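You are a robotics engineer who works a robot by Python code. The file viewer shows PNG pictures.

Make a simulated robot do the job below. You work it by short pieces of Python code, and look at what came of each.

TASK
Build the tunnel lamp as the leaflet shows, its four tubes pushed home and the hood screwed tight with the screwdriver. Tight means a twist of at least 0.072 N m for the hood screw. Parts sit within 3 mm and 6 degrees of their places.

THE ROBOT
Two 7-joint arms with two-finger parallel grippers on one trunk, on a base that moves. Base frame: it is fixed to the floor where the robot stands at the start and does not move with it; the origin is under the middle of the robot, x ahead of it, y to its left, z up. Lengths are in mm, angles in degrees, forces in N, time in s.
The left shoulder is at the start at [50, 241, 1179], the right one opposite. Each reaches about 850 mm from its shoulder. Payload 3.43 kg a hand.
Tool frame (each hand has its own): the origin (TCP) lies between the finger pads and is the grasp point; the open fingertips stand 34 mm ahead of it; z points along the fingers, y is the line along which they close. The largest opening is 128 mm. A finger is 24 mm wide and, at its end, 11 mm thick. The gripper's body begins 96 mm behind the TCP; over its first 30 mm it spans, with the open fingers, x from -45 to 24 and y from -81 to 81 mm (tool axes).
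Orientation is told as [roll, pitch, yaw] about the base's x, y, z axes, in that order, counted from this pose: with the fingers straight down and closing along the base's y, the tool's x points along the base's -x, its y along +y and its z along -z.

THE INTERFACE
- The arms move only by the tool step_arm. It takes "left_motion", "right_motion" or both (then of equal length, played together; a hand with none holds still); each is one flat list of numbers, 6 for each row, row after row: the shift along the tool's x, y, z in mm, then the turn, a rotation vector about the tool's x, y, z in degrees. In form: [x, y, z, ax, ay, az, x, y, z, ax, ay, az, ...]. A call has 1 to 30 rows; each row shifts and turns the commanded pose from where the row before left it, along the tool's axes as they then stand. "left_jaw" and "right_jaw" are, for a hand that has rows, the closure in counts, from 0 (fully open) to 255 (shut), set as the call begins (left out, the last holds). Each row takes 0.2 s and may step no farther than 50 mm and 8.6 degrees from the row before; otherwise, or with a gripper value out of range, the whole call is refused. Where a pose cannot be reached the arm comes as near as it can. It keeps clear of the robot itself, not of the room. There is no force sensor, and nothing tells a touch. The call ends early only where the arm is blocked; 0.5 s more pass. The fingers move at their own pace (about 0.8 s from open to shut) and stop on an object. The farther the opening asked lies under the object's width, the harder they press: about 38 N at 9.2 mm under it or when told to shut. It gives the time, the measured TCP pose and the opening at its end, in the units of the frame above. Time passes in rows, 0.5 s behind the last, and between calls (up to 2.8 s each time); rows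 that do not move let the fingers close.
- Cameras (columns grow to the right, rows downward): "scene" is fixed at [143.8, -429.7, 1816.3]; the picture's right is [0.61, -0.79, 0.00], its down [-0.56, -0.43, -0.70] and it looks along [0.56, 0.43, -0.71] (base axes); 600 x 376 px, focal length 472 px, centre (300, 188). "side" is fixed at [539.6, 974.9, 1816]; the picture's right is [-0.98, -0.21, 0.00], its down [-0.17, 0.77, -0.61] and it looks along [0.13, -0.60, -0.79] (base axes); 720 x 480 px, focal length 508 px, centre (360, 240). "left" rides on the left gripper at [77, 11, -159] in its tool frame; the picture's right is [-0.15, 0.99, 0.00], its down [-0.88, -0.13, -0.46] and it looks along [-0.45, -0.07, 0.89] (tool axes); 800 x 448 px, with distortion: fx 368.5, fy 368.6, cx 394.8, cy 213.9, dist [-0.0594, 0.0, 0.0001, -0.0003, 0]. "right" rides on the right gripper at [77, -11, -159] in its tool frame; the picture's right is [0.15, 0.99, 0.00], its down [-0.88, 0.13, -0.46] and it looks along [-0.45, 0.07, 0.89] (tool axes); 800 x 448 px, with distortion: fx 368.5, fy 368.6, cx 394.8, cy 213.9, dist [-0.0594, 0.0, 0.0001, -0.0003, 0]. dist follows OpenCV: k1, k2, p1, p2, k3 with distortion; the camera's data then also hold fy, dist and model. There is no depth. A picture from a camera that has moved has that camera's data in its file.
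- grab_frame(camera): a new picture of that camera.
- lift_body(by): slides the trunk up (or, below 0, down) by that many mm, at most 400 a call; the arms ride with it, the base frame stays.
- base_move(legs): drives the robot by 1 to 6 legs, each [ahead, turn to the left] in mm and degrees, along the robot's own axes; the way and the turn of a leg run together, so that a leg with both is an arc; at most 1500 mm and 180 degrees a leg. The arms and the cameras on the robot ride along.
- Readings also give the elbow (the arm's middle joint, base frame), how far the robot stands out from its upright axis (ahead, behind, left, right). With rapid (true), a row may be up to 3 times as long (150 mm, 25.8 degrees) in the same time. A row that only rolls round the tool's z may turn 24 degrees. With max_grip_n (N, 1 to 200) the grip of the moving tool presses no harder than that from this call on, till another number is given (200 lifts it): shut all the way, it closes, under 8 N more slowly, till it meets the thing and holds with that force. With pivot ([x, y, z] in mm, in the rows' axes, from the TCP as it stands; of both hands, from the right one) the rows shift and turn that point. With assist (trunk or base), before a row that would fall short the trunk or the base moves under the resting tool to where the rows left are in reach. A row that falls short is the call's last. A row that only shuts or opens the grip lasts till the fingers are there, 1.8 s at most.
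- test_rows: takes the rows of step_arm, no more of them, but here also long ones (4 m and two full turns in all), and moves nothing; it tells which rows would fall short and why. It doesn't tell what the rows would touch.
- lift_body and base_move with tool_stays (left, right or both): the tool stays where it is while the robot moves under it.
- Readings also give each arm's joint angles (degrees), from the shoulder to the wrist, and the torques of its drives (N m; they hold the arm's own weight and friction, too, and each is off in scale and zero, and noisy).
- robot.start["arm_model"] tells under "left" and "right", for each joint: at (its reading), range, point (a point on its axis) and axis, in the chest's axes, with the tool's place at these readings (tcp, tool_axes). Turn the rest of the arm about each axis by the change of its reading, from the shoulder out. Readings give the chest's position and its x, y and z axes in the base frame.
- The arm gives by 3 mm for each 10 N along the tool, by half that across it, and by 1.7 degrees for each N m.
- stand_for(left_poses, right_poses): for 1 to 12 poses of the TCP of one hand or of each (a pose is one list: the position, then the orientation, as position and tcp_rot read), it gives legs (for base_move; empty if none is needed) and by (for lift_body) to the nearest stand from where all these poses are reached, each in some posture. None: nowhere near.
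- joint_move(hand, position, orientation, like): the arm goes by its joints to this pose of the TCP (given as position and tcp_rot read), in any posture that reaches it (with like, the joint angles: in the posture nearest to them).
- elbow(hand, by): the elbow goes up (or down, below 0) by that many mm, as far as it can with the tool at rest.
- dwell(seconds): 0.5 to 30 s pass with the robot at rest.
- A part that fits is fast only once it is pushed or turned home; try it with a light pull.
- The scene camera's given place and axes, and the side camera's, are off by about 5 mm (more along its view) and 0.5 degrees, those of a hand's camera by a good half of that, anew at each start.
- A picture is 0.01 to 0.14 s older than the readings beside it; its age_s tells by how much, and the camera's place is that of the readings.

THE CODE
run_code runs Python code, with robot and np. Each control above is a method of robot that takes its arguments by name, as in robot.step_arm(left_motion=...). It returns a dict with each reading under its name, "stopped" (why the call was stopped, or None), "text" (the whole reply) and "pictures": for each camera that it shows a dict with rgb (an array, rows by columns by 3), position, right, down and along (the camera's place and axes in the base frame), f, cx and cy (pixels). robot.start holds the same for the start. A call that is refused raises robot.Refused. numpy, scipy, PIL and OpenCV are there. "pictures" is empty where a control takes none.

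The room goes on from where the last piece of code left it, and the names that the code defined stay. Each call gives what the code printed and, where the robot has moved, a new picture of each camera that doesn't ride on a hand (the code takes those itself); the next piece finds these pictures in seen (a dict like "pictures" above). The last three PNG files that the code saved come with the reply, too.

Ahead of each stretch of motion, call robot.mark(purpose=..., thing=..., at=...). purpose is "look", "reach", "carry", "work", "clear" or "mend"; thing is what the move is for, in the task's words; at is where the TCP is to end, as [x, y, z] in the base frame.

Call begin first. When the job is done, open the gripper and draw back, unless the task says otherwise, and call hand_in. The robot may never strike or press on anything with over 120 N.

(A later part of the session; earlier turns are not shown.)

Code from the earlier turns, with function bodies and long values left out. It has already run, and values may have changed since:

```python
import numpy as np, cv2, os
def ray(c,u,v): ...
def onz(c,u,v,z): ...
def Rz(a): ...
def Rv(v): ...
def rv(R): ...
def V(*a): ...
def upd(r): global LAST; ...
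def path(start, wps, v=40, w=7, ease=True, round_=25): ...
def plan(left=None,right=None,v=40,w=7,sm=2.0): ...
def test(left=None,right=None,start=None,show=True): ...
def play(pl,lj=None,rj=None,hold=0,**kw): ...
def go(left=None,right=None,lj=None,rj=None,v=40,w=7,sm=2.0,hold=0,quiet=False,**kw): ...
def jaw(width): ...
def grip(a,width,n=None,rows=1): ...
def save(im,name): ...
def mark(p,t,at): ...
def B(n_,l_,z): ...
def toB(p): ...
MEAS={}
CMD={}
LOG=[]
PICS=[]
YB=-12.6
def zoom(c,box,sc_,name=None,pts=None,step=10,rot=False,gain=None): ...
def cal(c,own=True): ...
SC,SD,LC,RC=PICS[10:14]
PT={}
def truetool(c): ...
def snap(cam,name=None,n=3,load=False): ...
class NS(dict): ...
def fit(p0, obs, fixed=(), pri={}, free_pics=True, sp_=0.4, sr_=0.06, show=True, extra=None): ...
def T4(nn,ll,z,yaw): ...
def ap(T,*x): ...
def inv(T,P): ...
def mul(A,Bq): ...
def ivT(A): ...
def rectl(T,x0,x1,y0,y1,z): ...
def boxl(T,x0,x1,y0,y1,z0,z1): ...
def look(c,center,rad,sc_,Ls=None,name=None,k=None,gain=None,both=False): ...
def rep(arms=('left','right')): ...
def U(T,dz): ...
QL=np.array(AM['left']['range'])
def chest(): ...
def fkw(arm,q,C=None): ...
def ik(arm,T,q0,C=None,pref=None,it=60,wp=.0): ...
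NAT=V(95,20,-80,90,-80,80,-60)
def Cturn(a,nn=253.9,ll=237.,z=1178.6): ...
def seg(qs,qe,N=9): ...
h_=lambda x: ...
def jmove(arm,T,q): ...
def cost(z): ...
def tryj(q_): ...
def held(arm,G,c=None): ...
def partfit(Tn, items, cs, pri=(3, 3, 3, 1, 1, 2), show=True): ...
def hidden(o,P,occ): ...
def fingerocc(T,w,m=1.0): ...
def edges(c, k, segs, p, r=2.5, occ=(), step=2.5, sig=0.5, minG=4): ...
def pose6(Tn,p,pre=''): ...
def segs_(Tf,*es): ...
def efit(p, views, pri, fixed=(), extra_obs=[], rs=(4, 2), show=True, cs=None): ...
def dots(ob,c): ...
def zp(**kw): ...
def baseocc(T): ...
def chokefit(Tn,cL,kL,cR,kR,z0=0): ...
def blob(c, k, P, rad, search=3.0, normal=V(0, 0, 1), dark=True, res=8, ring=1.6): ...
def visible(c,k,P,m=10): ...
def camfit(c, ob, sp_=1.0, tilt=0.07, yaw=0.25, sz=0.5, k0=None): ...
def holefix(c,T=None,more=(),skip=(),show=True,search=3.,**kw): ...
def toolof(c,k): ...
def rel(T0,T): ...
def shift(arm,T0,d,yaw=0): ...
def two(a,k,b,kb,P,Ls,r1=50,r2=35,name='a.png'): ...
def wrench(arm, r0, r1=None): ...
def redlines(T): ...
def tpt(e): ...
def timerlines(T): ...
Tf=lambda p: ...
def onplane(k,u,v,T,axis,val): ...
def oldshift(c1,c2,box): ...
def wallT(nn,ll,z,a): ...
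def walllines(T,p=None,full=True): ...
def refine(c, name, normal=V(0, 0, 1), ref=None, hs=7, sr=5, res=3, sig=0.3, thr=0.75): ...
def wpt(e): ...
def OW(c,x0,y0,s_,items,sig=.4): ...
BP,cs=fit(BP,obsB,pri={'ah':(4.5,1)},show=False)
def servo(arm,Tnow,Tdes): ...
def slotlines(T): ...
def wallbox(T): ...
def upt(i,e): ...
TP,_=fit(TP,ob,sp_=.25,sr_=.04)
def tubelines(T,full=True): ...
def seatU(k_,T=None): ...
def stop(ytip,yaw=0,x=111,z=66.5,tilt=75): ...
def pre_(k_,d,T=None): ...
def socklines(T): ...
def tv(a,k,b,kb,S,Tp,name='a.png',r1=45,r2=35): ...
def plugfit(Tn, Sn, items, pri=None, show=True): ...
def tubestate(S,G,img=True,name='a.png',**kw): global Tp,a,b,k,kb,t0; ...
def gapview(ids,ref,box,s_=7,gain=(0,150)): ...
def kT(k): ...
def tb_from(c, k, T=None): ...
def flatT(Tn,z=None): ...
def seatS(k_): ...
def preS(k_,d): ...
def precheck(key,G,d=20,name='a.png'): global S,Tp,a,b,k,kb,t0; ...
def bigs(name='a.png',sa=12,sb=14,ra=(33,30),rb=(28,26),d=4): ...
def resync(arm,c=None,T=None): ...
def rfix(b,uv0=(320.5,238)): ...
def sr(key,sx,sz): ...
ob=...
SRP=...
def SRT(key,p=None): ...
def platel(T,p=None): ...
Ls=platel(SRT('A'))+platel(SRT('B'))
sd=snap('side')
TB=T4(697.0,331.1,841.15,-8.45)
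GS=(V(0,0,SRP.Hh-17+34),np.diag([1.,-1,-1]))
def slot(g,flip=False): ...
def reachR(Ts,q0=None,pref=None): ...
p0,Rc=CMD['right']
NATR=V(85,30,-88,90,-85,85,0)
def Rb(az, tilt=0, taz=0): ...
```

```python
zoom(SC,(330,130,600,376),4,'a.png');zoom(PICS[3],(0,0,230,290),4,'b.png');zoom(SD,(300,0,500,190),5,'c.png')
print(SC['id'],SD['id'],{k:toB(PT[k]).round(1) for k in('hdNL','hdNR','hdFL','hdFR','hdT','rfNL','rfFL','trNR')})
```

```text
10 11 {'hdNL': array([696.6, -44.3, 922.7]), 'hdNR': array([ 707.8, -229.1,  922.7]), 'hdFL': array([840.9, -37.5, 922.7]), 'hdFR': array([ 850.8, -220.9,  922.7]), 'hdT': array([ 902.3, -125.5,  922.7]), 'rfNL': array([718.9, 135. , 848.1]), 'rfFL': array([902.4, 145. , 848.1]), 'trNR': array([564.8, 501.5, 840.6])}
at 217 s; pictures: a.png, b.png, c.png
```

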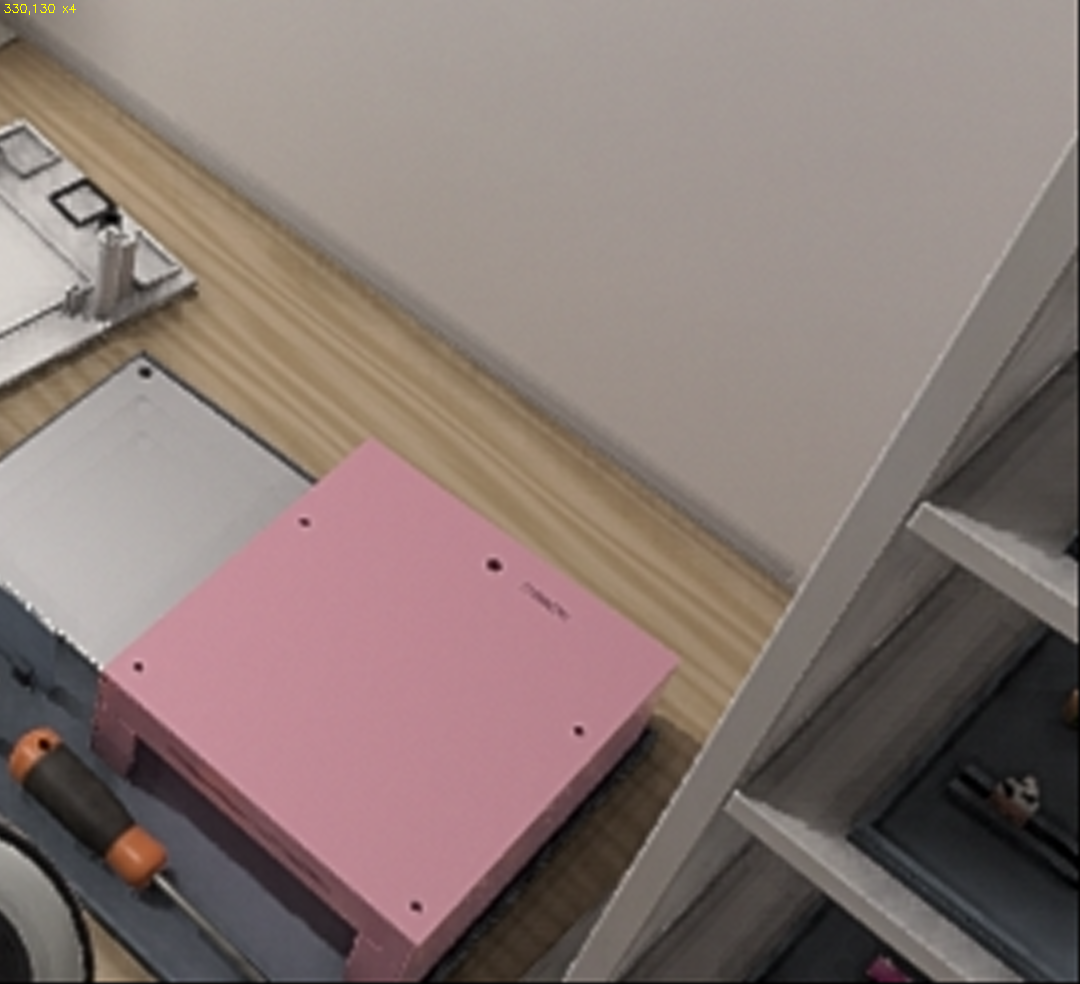

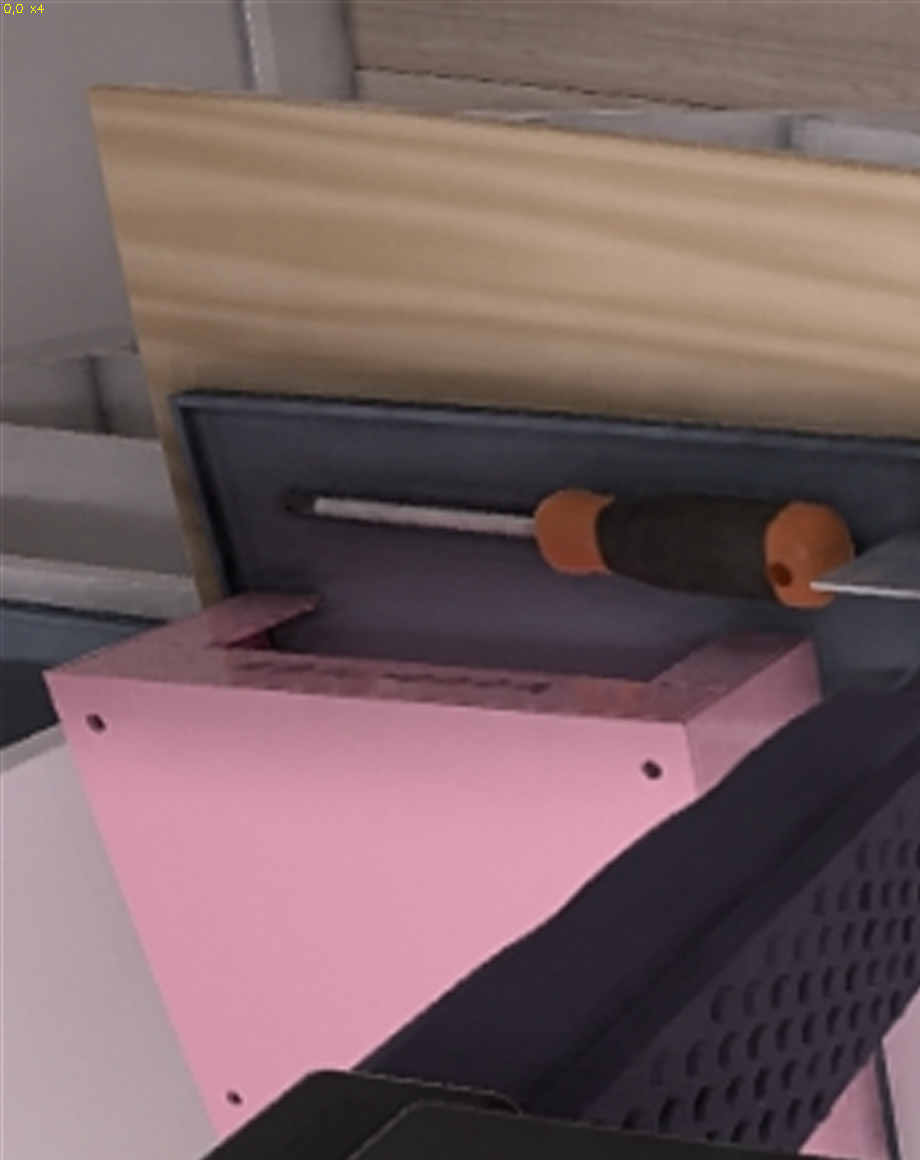

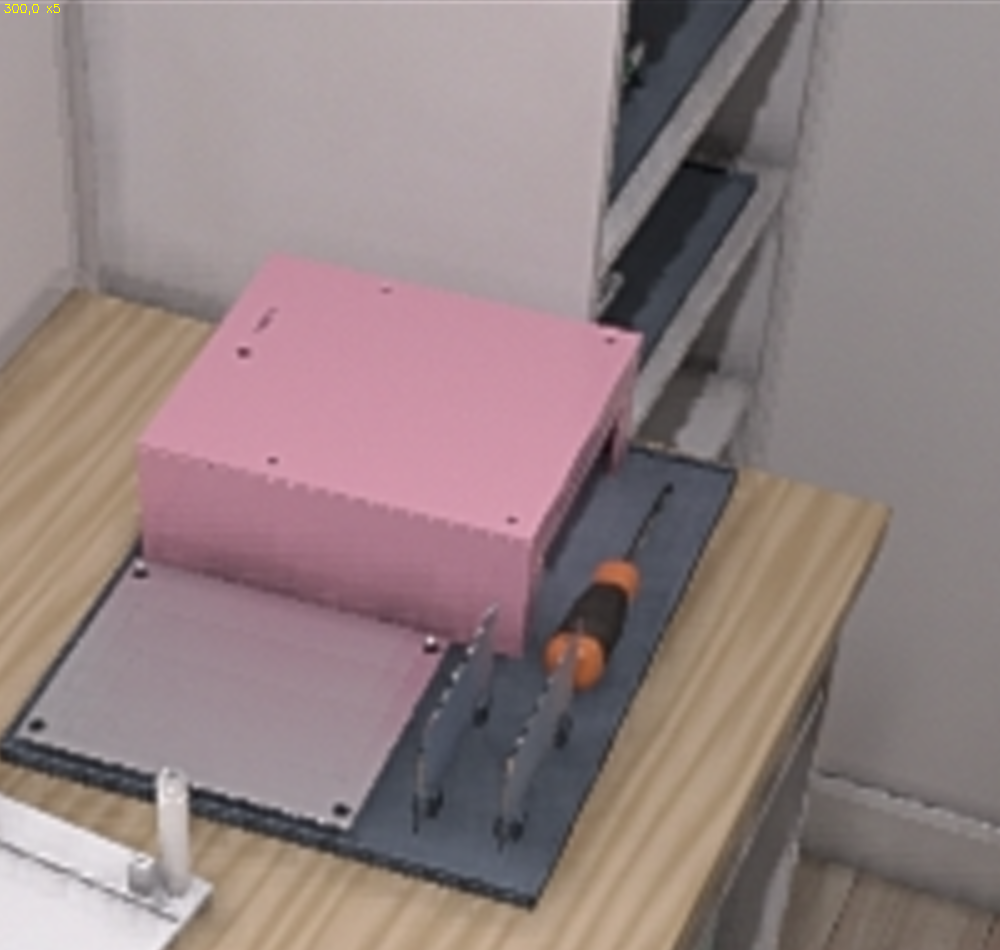

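```python
ks,kd=cal(SC),cal(SD)
def vline(k,u,v):
    o,d=ray(k,u,v);return toB(o)[:2],toB(d)[:2]
for (u1,v1),(u2,v2) in(((565,980),(588,320)),((1078,138),(614,2))):
    o1,d1=vline(ks,330+u1/4,130+v1/4);o2,d2=vline(kd,300+u2/5,v2/5)
    t=np.linalg.solve(np.c_[d1,-d2],o2-o1);print('shelf corner',o1+d1*t[0])
print('bench right edge',toB(onz(cal(PICS[3]),91/4,88/4,835.5)),toB(onz(cal(PICS[3]),203/4,610/4,835.5)),toB(onz(kd,300+889/5,508/5,835.5)),toB(onz(kd,300+75/5,290/5,835.5)))
print('tray',toB(onz(cal(PICS[3]),172/4,398/4,841)),toB(onz(kd,300+737/5,468/5,841)),toB(onz(kd,300+535/5,902/5,841)),toB(onz(kd,300+2/5,742/5,841)))
print('hood top',[toB(onz(ks,330+u/4,130+v/4,922.7)).round(1) for u,v in((106,668),(418,943),(679,663),(370,439))])
print('hood top',[toB(onz(kd,300+u/5,v/5,922.7)).round(1) for u,v in((533,541),(642,334),(272,255),(137,443))])
print('hood top',[toB(onz(cal(PICS[3]),u/4,v/4,922.7)).round(1) for u,v in((685,725),(45,674))])
print('driver',[toB(onz(cal(PICS[3]),u/4,v/4,z)).round(1) for u,v,z in((283,502,845),(535,526,851),(856,560,855))],[toB(onz(kd,300+u/5,v/5,z)).round(1) for u,v,z in((669,488,845),(625,563,851),(572,668,855))])
```

```text
shelf corner [ 744.13 -296.75]
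shelf corner [ 747.93 -296.68]
bench right edge [ 527.49 -263.02  835.5 ] [ 703.1  -263.81  835.5 ] [ 527.74 -262.27  835.5 ] [1093.11 -257.95  835.5 ]
tray [ 624.15 -251.11  841.  ] [ 624.06 -253.4   841.  ] [599.62 148.76 841.  ] [917.86 158.78 841.  ]
hood top [array([682.9, -34.2, 922.7]), array([ 693.1, -241.9,  922.7]), array([ 928.4, -230.6,  922.7]), array([918.4, -20.5, 922.7])]
hood top [array([679.4, -32.8, 922.7]), array([ 692.5, -243.4,  922.7]), array([ 930.5, -225.6,  922.7]), array([919.3, -19.6, 922.7])]
hood top [array([680.2, -31.7, 922.7]), array([ 692.4, -240.6,  922.7])]
driver [array([ 654.7, -213.9,  845. ]), array([ 649.5, -118.9,  851. ]), array([645.1,  -7.5, 855. ])] [array([ 654.3, -211.4,  845. ]), array([ 651.5, -124.7,  851. ]), array([644.7, -19.1, 855. ])]
at 217 s; pictures: none, as the robot has not moved
```

```python
C0=chest();print(toB(C0[0]),C0[1]);print({k:v for k,v in LAST.items() if 'base' in k or 'stand' in k or 'out' in k})
P,R,pp,ax=fkw('right',LAST['right_joint angles']);print([toB(x).round() for x in pp]);print('wrist in tool',R.T@(pp[5]-P),R.T@(pp[6]-P))
print(np.linalg.norm(pp[3]-pp[1]),np.linalg.norm(pp[5]-pp[3]))
def chestat(nr,lr,h,dz=0):
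    # chest pose with the robot at bench (nr,lr), heading h from the bench normal
    Tb0=(B(*RPOS[:2],0),Rz(YB+RPOS[2]));Tb1=(B(nr,lr,dz),Rz(YB+h));return mul(mul(Tb1,ivT(Tb0)),C0)
print(LAST['text'])
```

```text
[ 255.19  237.69 1180.6 ] [[ 0.98  0.22  0.  ]
 [-0.22  0.98 -0.  ]
 [-0.    0.    1.  ]]
{"left joints allow a turn about the tool's z of": [50.0, -290.0], 'stands out': [584.0, 280.0, 395.0, 402.0]}
[array([ 305.,   61., 1181.]), array([ 305.,   -3., 1181.]), array([ 373.,  -34., 1125.]), array([541., -89., 998.]), array([623., -37., 983.]), array([776.,  98., 978.]), array([782., 151., 964.])]
wrist in tool [  -0.03   -0.   -236.01] [  -0.03   -0.06 -181.01]
310.6698703887834 300.71352778082945
clock: 217.0
left_position: [787.6, 137.1, 931.2]
left_tcp_rot: [0.2, 0.1, 158.8]
left_grip_width: 25.4
left_joint angles: [88.1, 21.7, -89.6, 88.4, 88.2, -89.4, -121.8]
left_joint torques: [13.94, -0.05, 5.94, 0.56, 0.77, -0.68, 0.05]
left_elbow: [710.2, 430.7, 1171.8]
right_position: [856.9, 139.0, 916.1]
right_tcp_rot: [74.9, 0.3, -20.0]
right_grip_width: 0.0
right_joint angles: [50.5, 19.3, -61.0, 70.2, -59.9, 42.7, -164.9]
right_joint torques: [13.42, 0.05, 3.71, 5.22, 0.7, 0.16, -0.03]
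right_elbow: [506.6, -208.2, 997.6]
left joints allow a turn about the tool's z of: [50.0, -290.0]
trunk travel left (down, up): [-349.0, 52.0]
robot x, y, heading: [299.4, 177.0, -12.4]
stands out: [584.0, 280.0, 395.0, 402.0]
chest position: [300.9, 176.3, 1180.6]
chest axes: [[0.9759, -0.2183, -0.0008], [0.2183, 0.9759, 0.0001], [0.0008, -0.0003, 1.0]]
at 217 s; pictures: none, as the robot has not moved
```

```python
RPOS=V(*toB(V(299.4,177.0,0))[:2],0.2)
pl,Rl=CMD['left'];p0,Rc=CMD['right']
park=(B(640,600,1040),Rb(110,25,-70))
gB=mul(SRT('B'),GS);gA=mul(SRT('A'),GS)
for fl in (False,True):
    t=mul(slot(1,fl),GS)
    test(left=[(pl+V(0,0,70),Rl),park,park,park,park,park,park],right=[(p0,Rc),(p0+V(0,0,70),Rc),U(gB,70),gB,U(gB,90),U(t,70),t])
for tl in(0,15):
  for az in(-8.45,171.55):
    T=(mul(slot(1),GS)[0]+(V(0,0,0) if not tl else B(-34*np.sin(np.radians(tl)),0,0)),Rb(az,tl,-8.45))
    for q1 in(90,70,110):
        print(tl,az,q1,end='');reachR([T],V(q1,0,-88,70,-85,85,0),pref=None)
```

```text
right hand would fall short: row 6, 7 (row 6: the arm would meet the robot's body; short by 25.0 mm and 7.0 degrees; no clear posture reaches the last pose from here; it does with the tool turned by [12.0, -27.0, 0.0] degrees about the base axes; with assist the robot looks for a place from which the rows are in reach)
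right hand would fall short: row 6, 7 (row 6: the arm would meet the robot's body; short by 21.0 mm and 5.0 degrees; no clear posture reaches the last pose from here; it does with the tool turned by [12.0, -27.0, 0.0] degrees about the base axes; with assist the robot looks for a place from which the rows are in reach)
0 -8.45 90   [709. 410. 928.] [ 90 -22 -93  45 -88  87  77] miss 14 elbow [ 585.  131. 1177.]
0 -8.45 70   [709. 410. 928.] [ 87 -22 -89  45 -93  89  77] miss 14 elbow [ 585.  131. 1168.]
0 -8.45 110   [709. 410. 928.] [ 92 -22 -97  45 -84  86  77] miss 16 elbow [ 585.  131. 1186.]
0 171.55 90   [709. 410. 928.] [  89  -22  -92   45  -90   88 -103] miss 14 elbow [ 585.  131. 1173.]
0 171.55 70   [709. 410. 928.] [  87  -22  -89   45  -93   90 -103] miss 14 elbow [ 585.  131. 1167.]
0 171.55 110   [709. 410. 928.] [  90  -22  -94   46  -87   87 -103] miss 14 elbow [ 585.  131. 1180.]
15 -8.45 90   [700. 410. 928.] [  92  -21  -97   64 -100   84   94] miss 0 elbow [ 588.  125. 1188.]
15 -8.45 70   [700. 410. 928.] [  88  -20  -92   64 -107   89   93] miss 0 elbow [ 589.  123. 1168.]
15 -8.45 110   [700. 410. 928.] [  96  -21 -103   64  -93   80   94] miss 0 elbow [ 585.  128. 1207.]
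15 171.55 90   [700. 410. 928.] [ 93 -21 -99  64 -98  83 -86] miss 0 elbow [ 588.  125. 1193.]
15 171.55 70   [700. 410. 928.] [  91  -21  -96   64 -102   86  -86] miss 0 elbow [ 588.  124. 1181.]
15 171.55 110   [700. 410. 928.] [  96  -21 -102   64  -94   81  -86] miss 0 elbow [ 586.  127. 1205.]
at 217 s; pictures: scene, side
```

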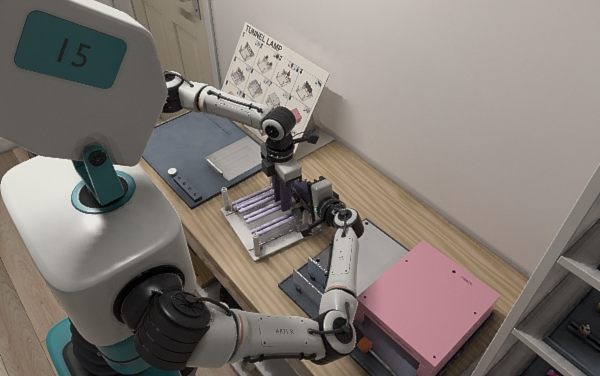

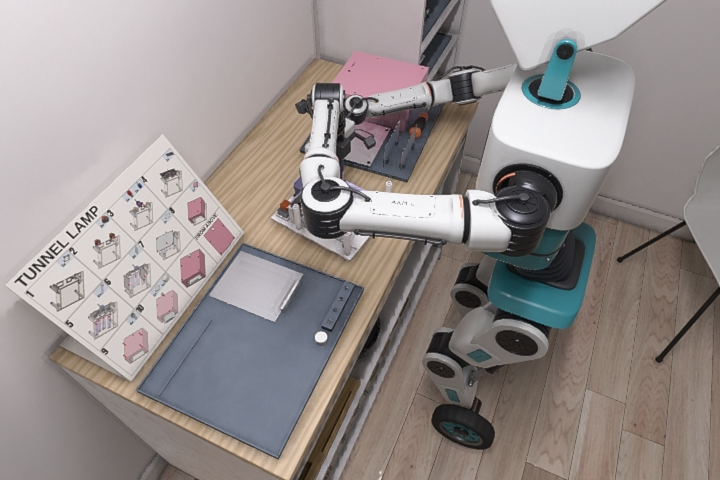

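```python
print(inv(TB,MEAS['right'][0]),rel(stop(40),MEAS['right']))
def tiltG(deg,depth=15,x=0):
    # tool in the plate's frame, fingertips leaning toward plate -x (camera below)
    R=Rv([0,deg,0])@np.diag([1.,-1,-1]);return (V(x,0,SRP.Hh-depth)-R[:,2]*34,R)
GA=tiltG(20);print(GA[1][:,2])
gA=mul(SRT('A'),GA);gB=mul(SRT('B'),GS)
park=(B(640,480,1020),gA[1]);tR=mul(slot(-1),GS);tL=mul(slot(1,True),GA)
print(tL[1][:,2])
ex=TB[1][:,0]
test(left=[(pl+V(0,0,70),Rl),(pl+V(0,0,70),Rl),park,park,park,park,park],right=[(p0+V(0,0,70)+ex,Rc),(p0+V(0,0,70)+ex,Rc),U(gB,70),gB,U(gB,100),U(tR,85),tR])
away=(B(880,0,1000),Rb(3,10,3))
test(left=[(pl+V(0,0,70),Rl),park,park,U(gA,70),gA,U(gA,100),U(tL,85),tL],right=[(p0+V(0,0,70)+ex,Rc),U(gB,70),away,away,away,away,away,away])
```

```text
[109.01   7.58  74.95] [ 1.99 -0.23  0.5   0.1   1.09  0.02]
[-0.34  0.   -0.94]
[ 0.32 -0.12 -0.94]
every row is in reach
every row is in reach
at 217 s; pictures: scene, side
```

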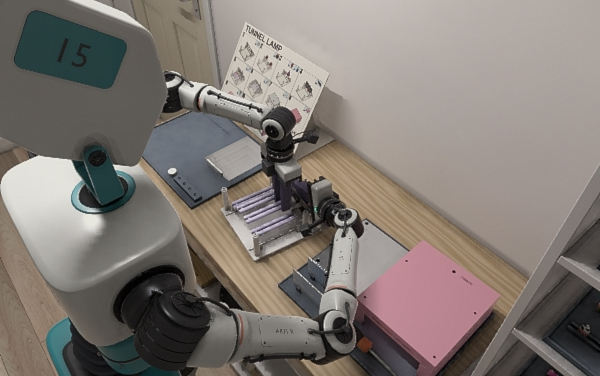

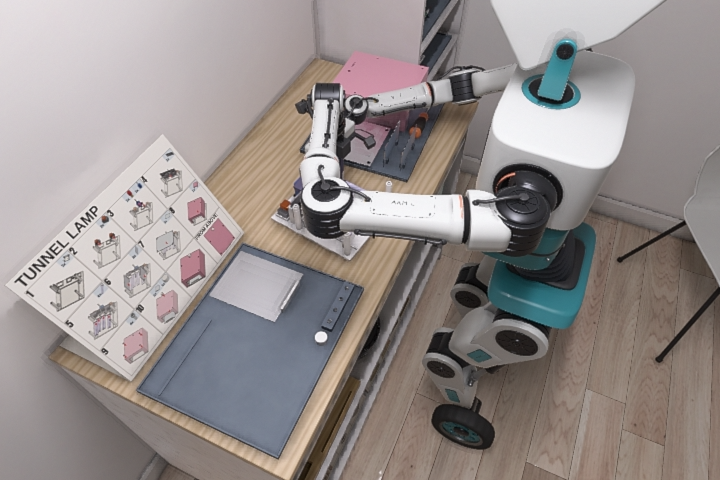

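```python
mark('clear','fourth tube',pl+V(0,0,70))
grip('left',30)
mark('reach','side reflector',gB[0])
CMD['right']=(MEAS['right'][0].copy(),CMD['right'][1]);p0,Rc=CMD['right']
P1=plan(left=[(pl+V(0,0,75),Rl,25),(pl+V(0,0,80)+B(-10,30,0),Rl),park],right=[(p0+V(0,0,70)+ex*1.5,Rc,25),U(gB,75),(*U(gB,40),25)],v=40,w=7.5)
for i,(x,y) in enumerate(zip(P1['left'],P1['right'])): print(i,toB(x[0]).round(),toB(y[0]).round(),toB(ap(y,0,0,34)).round(),np.linalg.norm(ap(x,77,11,-159)-ap(y,0,0,-110)).round())
```

```text
L [734.7 306.7 932.8] w 30.8 err [-1.4  2.4  1.7] [-0.3 -0.2 -0.3] q [  88   22  -90   89   88  -89 -121] elb [ 601  572 1169] t 217.8
0 [736. 304. 937.] [806. 322. 922.] [810. 355. 913.] 161.0
1 [736. 304. 954.] [806. 322. 939.] [811. 354. 931.] 160.0
2 [736. 304. 977.] [807. 322. 963.] [811. 354. 954.] 159.0
3 [735. 309. 998.] [805. 317. 981.] [810. 349. 971.] 164.0
4 [ 728.  326. 1009.] [798. 303. 987.] [804. 335. 975.] 180.0
5 [ 721.  343. 1012.] [789. 286. 988.] [797. 316. 974.] 201.0
6 [ 715.  353. 1012.] [780. 268. 989.] [790. 296. 973.] 223.0
7 [ 709.  362. 1013.] [772. 250. 990.] [782. 277. 971.] 247.0
8 [ 704.  372. 1013.] [763. 233. 991.] [774. 257. 970.] 273.0
9 [ 698.  382. 1014.] [754. 215. 992.] [765. 237. 969.] 300.0
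10 [ 692.  392. 1015.] [745. 198. 993.] [757. 217. 968.] 327.0
11 [ 686.  402. 1015.] [737. 180. 994.] [747. 197. 967.] 354.0
12 [ 681.  411. 1016.] [728. 162. 995.] [738. 177. 966.] 381.0
13 [ 675.  421. 1016.] [719. 145. 997.] [728. 156. 966.] 408.0
14 [ 669.  431. 1017.] [710. 127. 998.] [718. 136. 966.] 434.0
15 [ 663.  441. 1018.] [702. 110. 999.] [708. 116. 966.] 459.0
16 [ 657.  451. 1018.] [ 693.   92. 1000.] [697.  96. 966.] 485.0
17 [ 652.  460. 1019.] [685.  75. 999.] [687.  77. 966.] 510.0
18 [ 646.  470. 1019.] [680.  66. 989.] [681.  67. 955.] 530.0
19 [ 641.  478. 1020.] [680.  65. 972.] [680.  65. 938.] 543.0
20 [ 640.  480. 1020.] [680.  65. 966.] [680.  65. 932.] 547.0
at 218 s; pictures: scene, side
```

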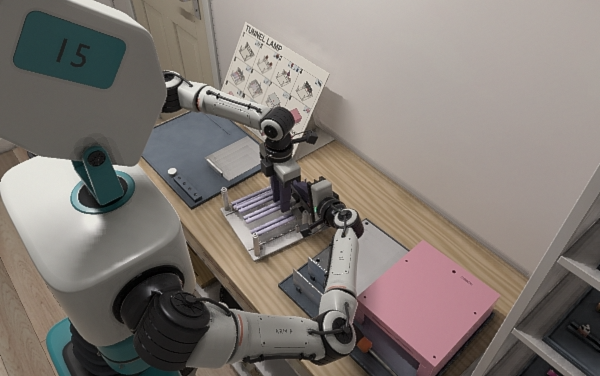

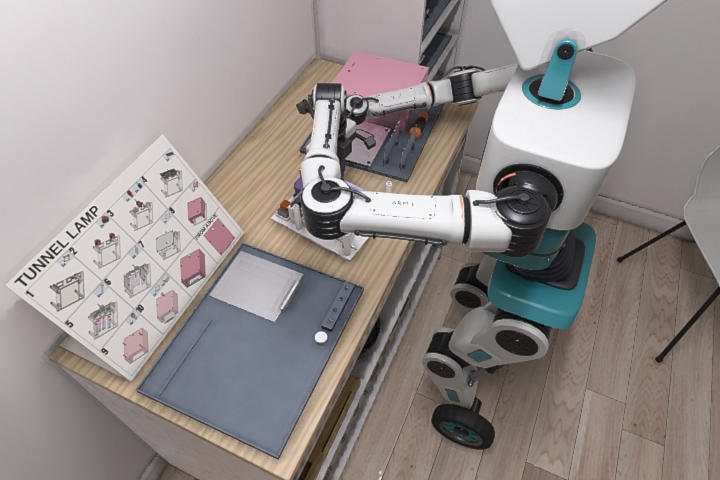

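```python
def lowest(ps,arm):
    sy=11 if arm=='left' else -11
    pts=[(x,y,z) for x in(-45,24) for y in(-81,81) for z in(-96,-126)]+[(77+x,sy+y,-159+z) for x in(-25,25) for y in(-25,25) for z in(-30,15)]
    return [toB(min((ap(T,p) for p in pts),key=lambda v:v[2])).round() for T in ps]
lw=lowest(P1['right'],'right');print(lw[2:12])
if min(x[2] for x in lw[3:])>925:
    play({k_:v_[:5] for k_,v_ in P1.items()}) if False else None
    play(P1,lj=jaw(30),rj=jaw(14));rep()
    b=snap('right','b.png');a=snap('left','c.png');print(rel(U(gB,40),truetool(b)))
    look(b,ap(SRT('B'),0,0,50),(110,120),4,platel(SRT('A'))+platel(SRT('B')),'a.png')
```

```text
[array([836., 203., 910.]), array([830., 197., 929.]), array([813., 179., 940.]), array([791., 158., 949.]), array([770., 139., 959.]), array([749., 121., 969.]), array([729., 104., 981.]), array([709.,  90., 993.]), array([ 691.,   76., 1005.]), array([ 674.,   65., 1018.])]
L [ 639.   480.6 1020.1] w 30.8 err [-1.   0.6  0.1] [-0.2 -0.4 -0.1] q [ 93  72 -81 120 109 -84 -39] elb [ 415  768 1190] t 222.5
R [679.4  64.6 966.8] w 13.8 err [-0.3 -0.7  0.4] [ 0.1 -0.1 -0.1] q [ 98  44 -95 111 -85  88 -26] elb [ 541 -202 1210] t 222.5
[ 0.33 -0.57 -0.63 -0.08  0.1   0.04]
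at 222 s; pictures: scene, side, b.png, c.png, a.png
```

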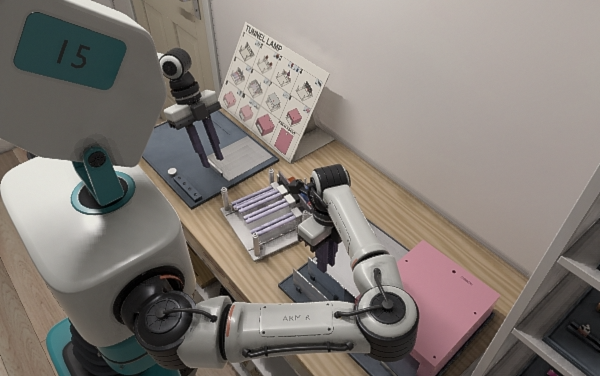

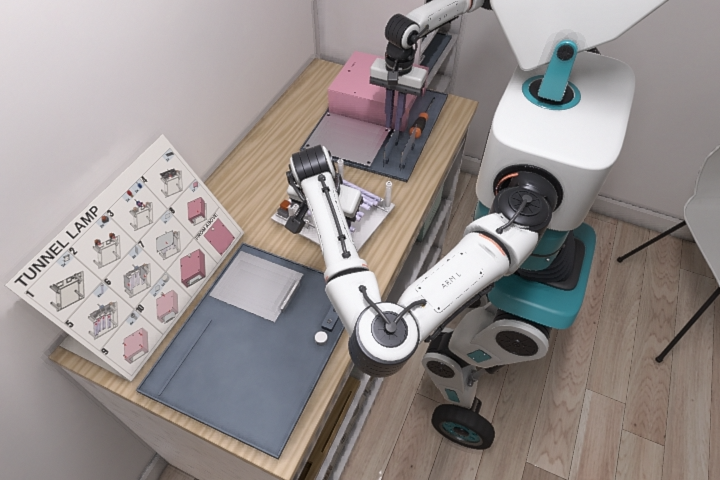

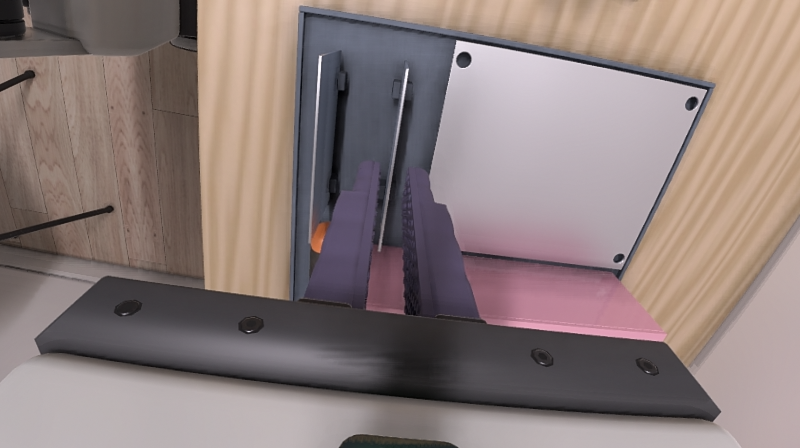

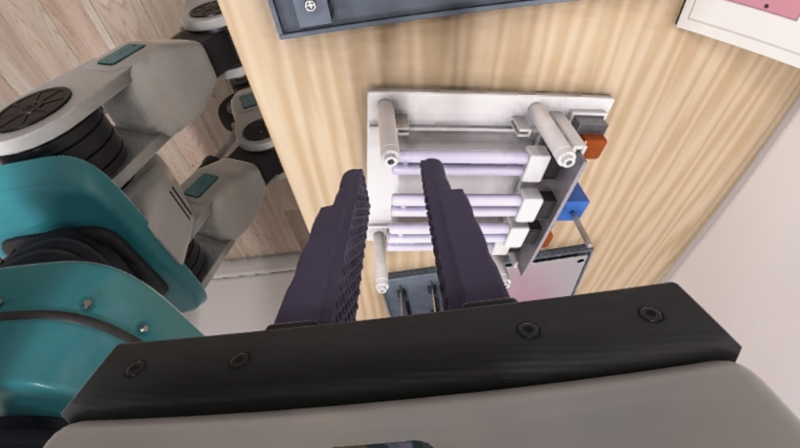

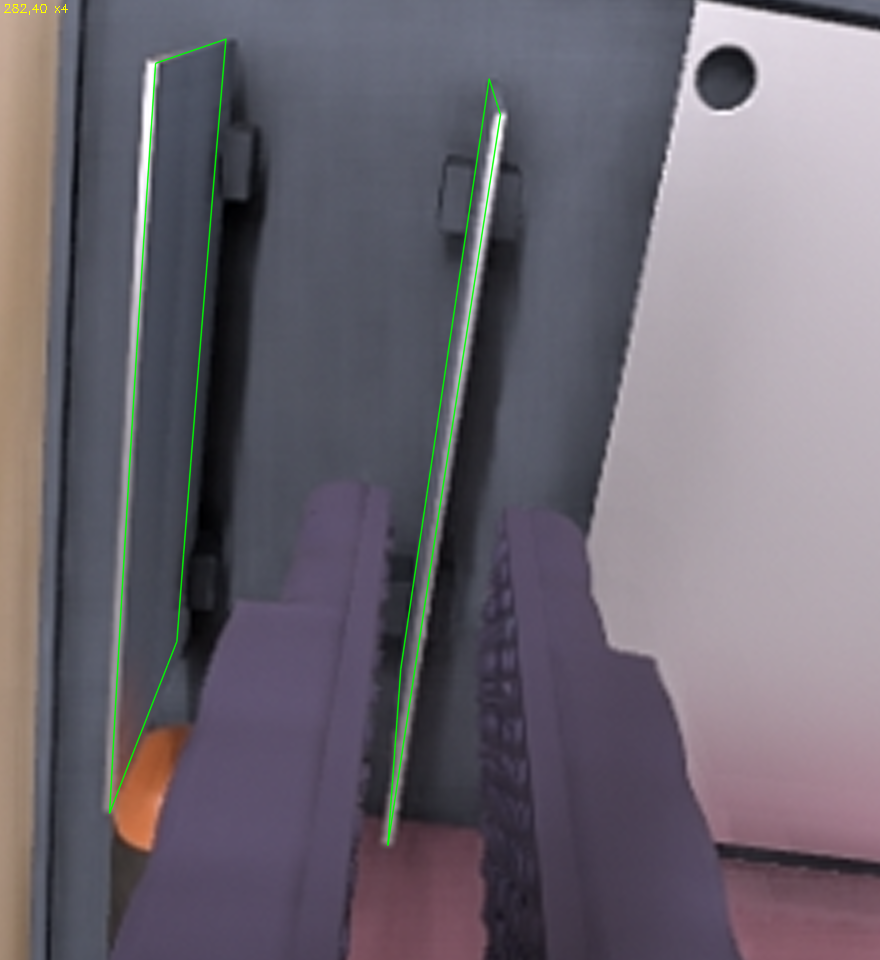

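```python
bB=b;aPark=a
resync('right',b)
go(right=[gB],v=18)
grip('right',0,n=30)
b=snap('right');bG=b;tt=truetool(b);Gc=mul(ivT(SRT('B')),tt);print('in hand',Gc[0],rv(Gc[1]@GS[1].T))
G=(V(Gc[0][0],0,Gc[0][2]),GS[1]);tR=mul(slot(-1),G)
p0,Rc=CMD['right']
if LAST['right_grip_width']<4:
    mark('carry','side reflector',tR[0])
    wp=[(p0+V(0,0,25),Rc,12),(p0+V(0,0,100),Rc,30),U(tR,105),(*U(tR,29),22)]
    P1=plan(right=wp,v=40,w=7.5)
    for y in P1['right']:
        T=mul(y,ivT(G));print([toB(ap(T,x,0,0)).round().tolist() for x in(-60,60)])
```

```text
R [679.3  64.6 926.3] w 13.8 err [-0.4 -0.6 -0.1] [ 0.1 -0.1 -0.1] q [ 94  44 -97 112 -90  84 -25] elb [ 543 -205 1194] t 224.0
R [679.3  65.2 926.5] w 1.1 err [-0.3 -0.1  0.1] [ 0.1 -0.2  0. ] q [ 94  44 -97 112 -90  84 -25] elb [ 543 -205 1194] t 224.7
in hand [-0.67  0.33 88.01] [-0.23 -0.08  0.03]
[[685.0, 6.0, 841.0], [678.0, 126.0, 841.0]]
[[685.0, 6.0, 850.0], [678.0, 126.0, 850.0]]
[[685.0, 6.0, 865.0], [678.0, 126.0, 865.0]]
[[685.0, 6.0, 889.0], [678.0, 126.0, 889.0]]
[[684.0, 6.0, 918.0], [678.0, 126.0, 918.0]]
[[681.0, 12.0, 935.0], [681.0, 132.0, 935.0]]
[[675.0, 24.0, 939.0], [689.0, 143.0, 939.0]]
[[668.0, 39.0, 940.0], [697.0, 155.0, 940.0]]
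[[661.0, 55.0, 940.0], [704.0, 167.0, 940.0]]
[[654.0, 71.0, 941.0], [711.0, 177.0, 941.0]]
[[648.0, 89.0, 941.0], [718.0, 186.0, 942.0]]
[[642.0, 107.0, 942.0], [724.0, 195.0, 942.0]]
[[637.0, 126.0, 942.0], [730.0, 202.0, 943.0]]
[[633.0, 146.0, 943.0], [735.0, 210.0, 943.0]]
[[629.0, 166.0, 943.0], [739.0, 216.0, 944.0]]
[[627.0, 187.0, 944.0], [742.0, 222.0, 944.0]]
[[625.0, 208.0, 945.0], [744.0, 228.0, 945.0]]
[[625.0, 229.0, 945.0], [745.0, 234.0, 945.0]]
[[625.0, 249.0, 944.0], [745.0, 240.0, 944.0]]
[[626.0, 259.0, 934.0], [745.0, 243.0, 934.0]]
[[626.0, 261.0, 913.0], [745.0, 243.0, 913.0]]
[[626.0, 261.0, 892.0], [745.0, 243.0, 892.0]]
[[626.0, 261.0, 875.0], [745.0, 243.0, 875.0]]
[[626.0, 261.0, 870.0], [745.0, 243.0, 870.0]]
at 225 s; pictures: scene, side
```

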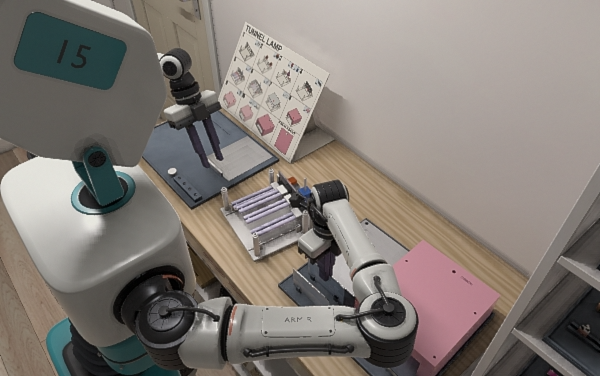

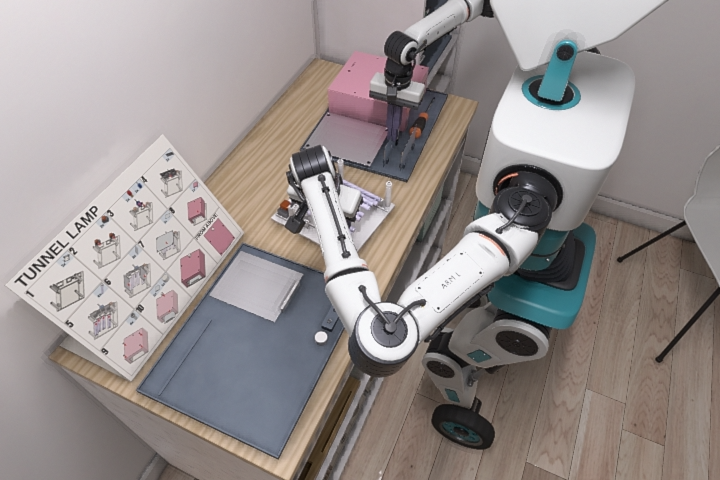

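```python
play(P1);rep(['right'])
def platebox(T,t=.8): return boxl(T,-SRP.Lh,SRP.Lh,-t,t,0,SRP.Hh)
def cliplines(g):
    return [rectl(TB,h*BP.k0,h*BP.k1,g*BP.ky-BP.kb,g*BP.ky+BP.kb,BP.kh) for h in(1,-1)]+[rectl(TB,h*BP.k0,h*BP.ke,g*BP.ky-BP.kw,g*BP.ky+BP.kw,BP.kh) for h in(1,-1)]
b=snap('right','b.png');a=snap('left')
kb=holefix(b,sp_=2,sz=.6,yaw=.6,search=4);t0=toolof(b,kb);Tp=mul(t0,ivT(G));print(rel(U(slot(-1),29),Tp),flatT(tb_from(b,kb)))
k=holefix(a,sp_=2,sz=.8,yaw=.6,search=4);print(flatT(tb_from(a,k)))
Ls=platebox(Tp)+cliplines(-1)
look(b,ap(slot(-1),57,0,45),(30,40),10,Ls,'a.png',k=kb,both=True)
look(a,ap(slot(-1),0,0,50),(80,50),6,Ls,'c.png',k=k);
```

```text
R [685.7 251.  958.9] w 1.0 err [ 1.1 -0.9  0.7] [0.3 0.3 0.1] q [ 103    9 -102   90  -77   80   87] elb [ 609  -35 1243] t 229.9
holefix 131 ['NL', 'FR'] shift [ 0.05 -0.55  0.32] turn [ 0.01  0.   -0.16] res [-0.1  0.1  0.1 -0. ]
[-0.03 -0.27  1.12  0.26  0.27 -0.04] [696.74 331.66 840.81  -8.29]
holefix 132 ['NL', 'NR', 'FL'] shift [-0.71  1.52  0.41] turn [-0.03 -0.   -0.08] res [-0.3 -0.8  0.4  0.6 -0.   0.4]
[697.88 329.76 840.64  -8.37]
at 230 s; pictures: scene, side, b.png, a.png, c.png
```

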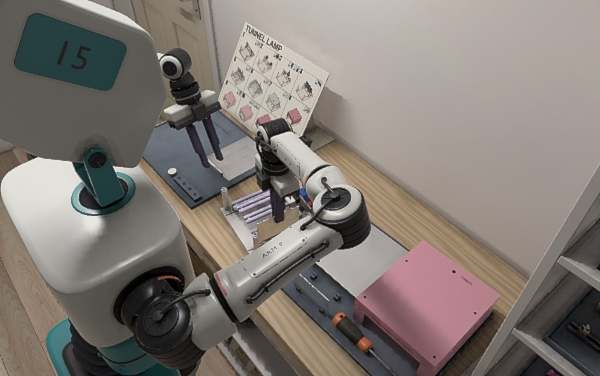

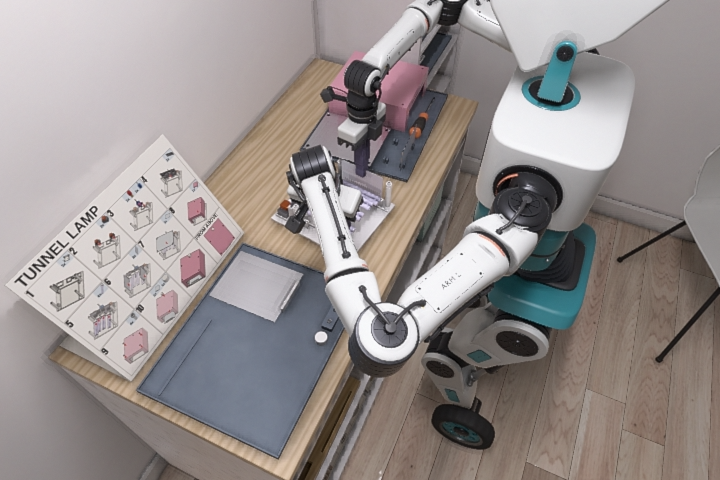

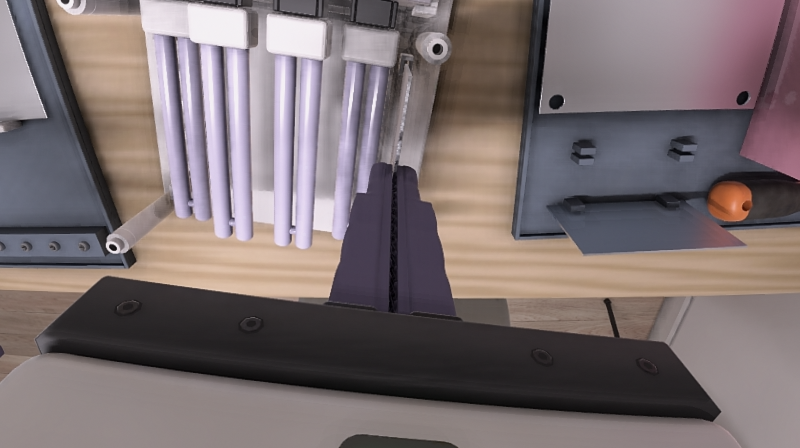

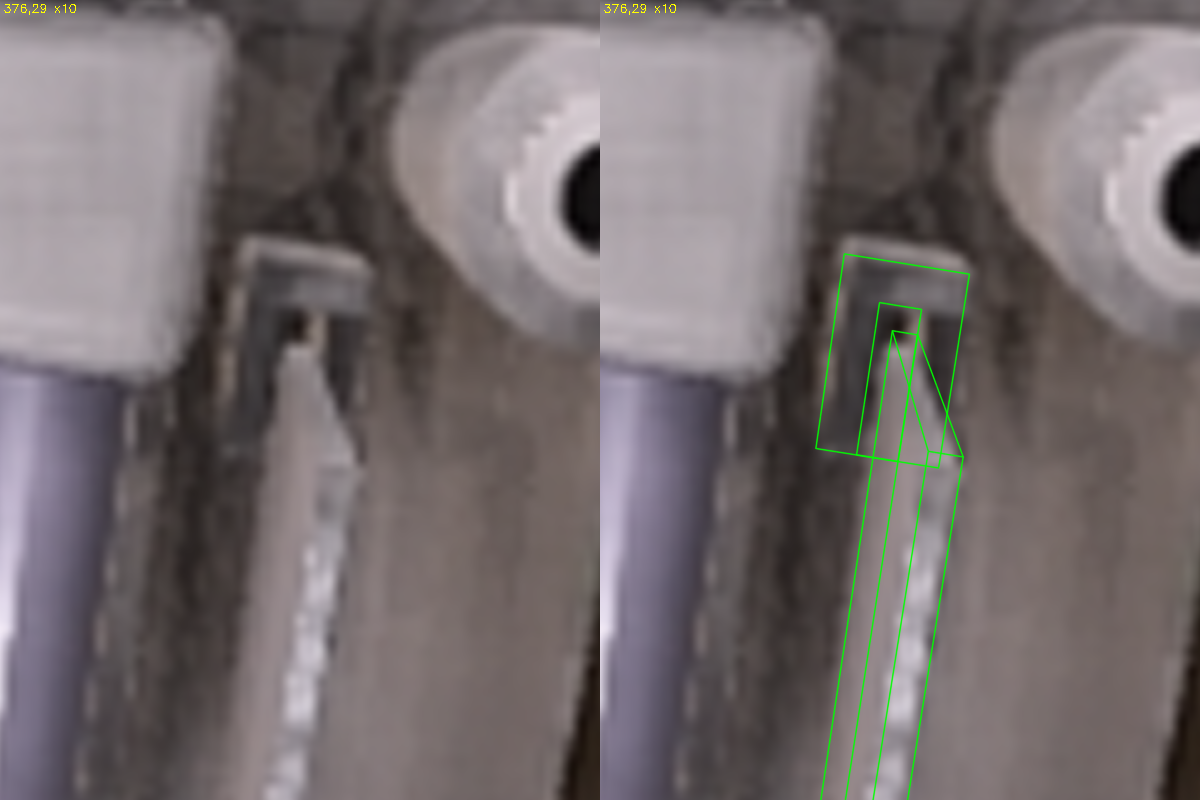

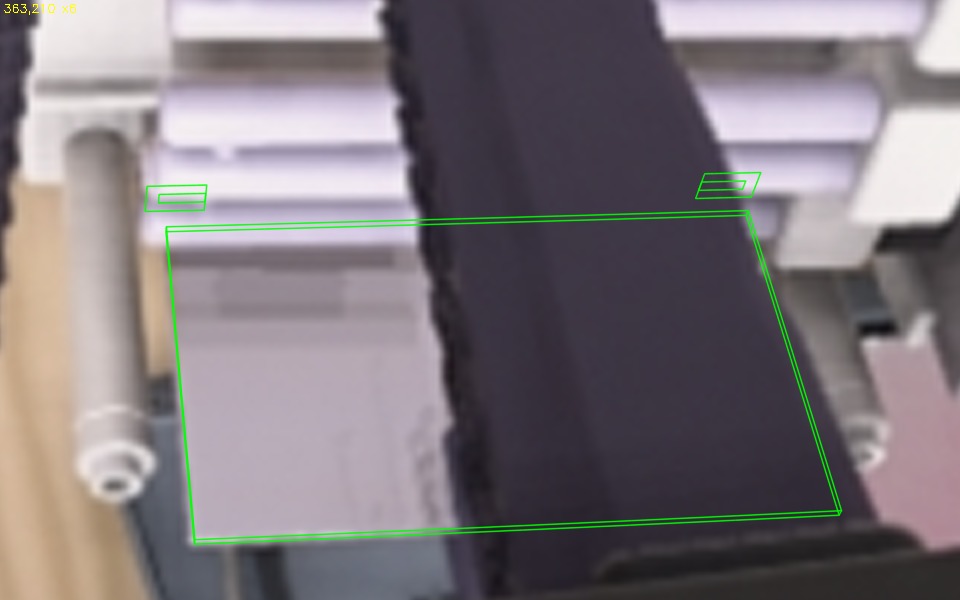

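```python
r0=LAST
go(right=[shift('right',TB,(.6,-.1,-4)),shift('right',TB,(.6,-.1,-13))],v=5)
F=wrench('right',r0);b=snap('right');kb=holefix(b,sp_=2,sz=.6,yaw=.6,search=4);Tp=mul(toolof(b,kb),ivT(G));print(F,rel(slot(-1),Tp))
look(b,ap(slot(-1),57,0,35),(30,40),10,platebox(Tp)+cliplines(-1),'a.png',k=kb,both=True);
```

```text
R [685.8 251.  946.7] w 1.0 err [ 0.6 -0.7  1.5] [0.4 0.  0.1] q [ 102    9 -103   90  -78   79   87] elb [ 608  -36 1234] t 231.4
holefix 133 ['NL', 'FR'] shift [-0.74 -0.43  0.52] turn [ 0.02  0.   -0.08] res [-0.2  0.2  0.1 -0. ]
[ 0.8   0.5   0.1  -0.03 -0.07 -0.01] [ 0.32 -0.67 17.45  0.39  0.1   0.11]
at 231 s; pictures: scene, side, a.png
```

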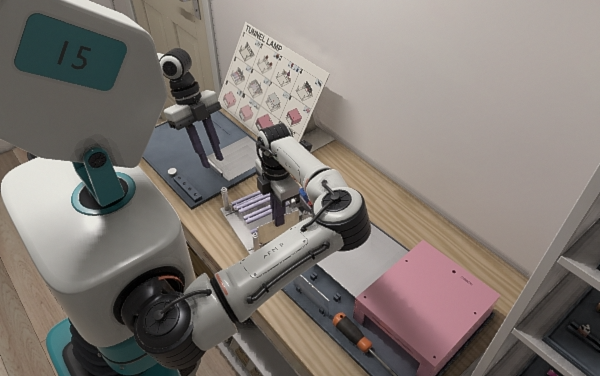

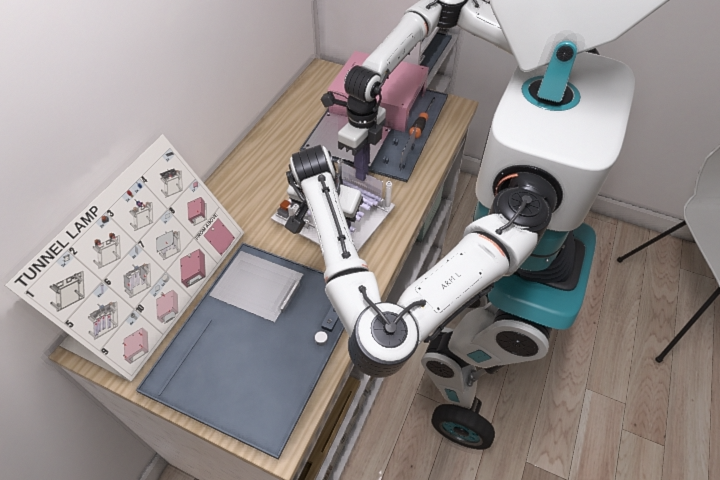

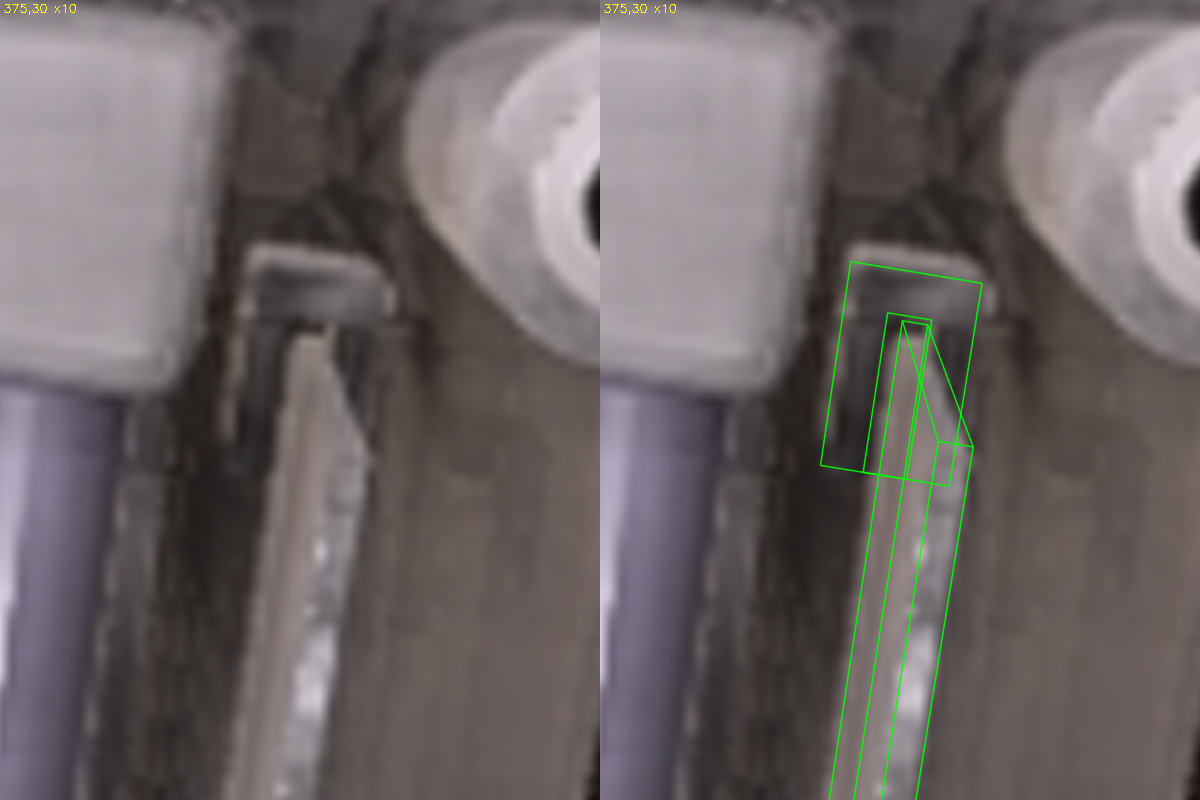

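```python
go(right=[shift('right',TB,(.2,.2,-19.5))],v=6,hold=1)
F=wrench('right',r0);b=snap('right',load=True);kb=holefix(b,sp_=2,sz=.6,yaw=.6,search=4);Tp=mul(toolof(b,kb),ivT(G));print(F,rel(slot(-1),Tp))
a=snap('left');k=holefix(a,sp_=2,sz=.8,yaw=.6,search=4)
look(b,ap(slot(-1),57,0,35),(30,40),10,platebox(slot(-1))+cliplines(-1),'a.png',k=kb,both=True)
look(a,ap(slot(-1),0,0,50),(80,50),6,platebox(slot(-1)),'c.png',k=k);
```

```text
R [685.9 251.9 931. ] w 1.0 err [0.5 0.  5.3] [ 0.4 -0.1  0.1] q [ 100    9 -104   90  -80   77   87] elb [ 608  -35 1228] t 232.9
holefix 134 ['FR'] shift [ 0.15 -1.6   0.01] turn [-0.   -0.   -0.16] res [ 0. -0.]
[ 0.7  -0.6  12.1  -0.12  0.12 -0.01] [ 0.34 -0.09  1.84  0.45  0.04 -0.05]
holefix 135 ['NL', 'NR', 'FL'] shift [-0.55  1.54  0.37] turn [-0.01 -0.01 -0.09] res [-0.3 -0.2  0.1  0.1  0.2  0.2]
at 233 s; pictures: scene, side, a.png, c.png
```

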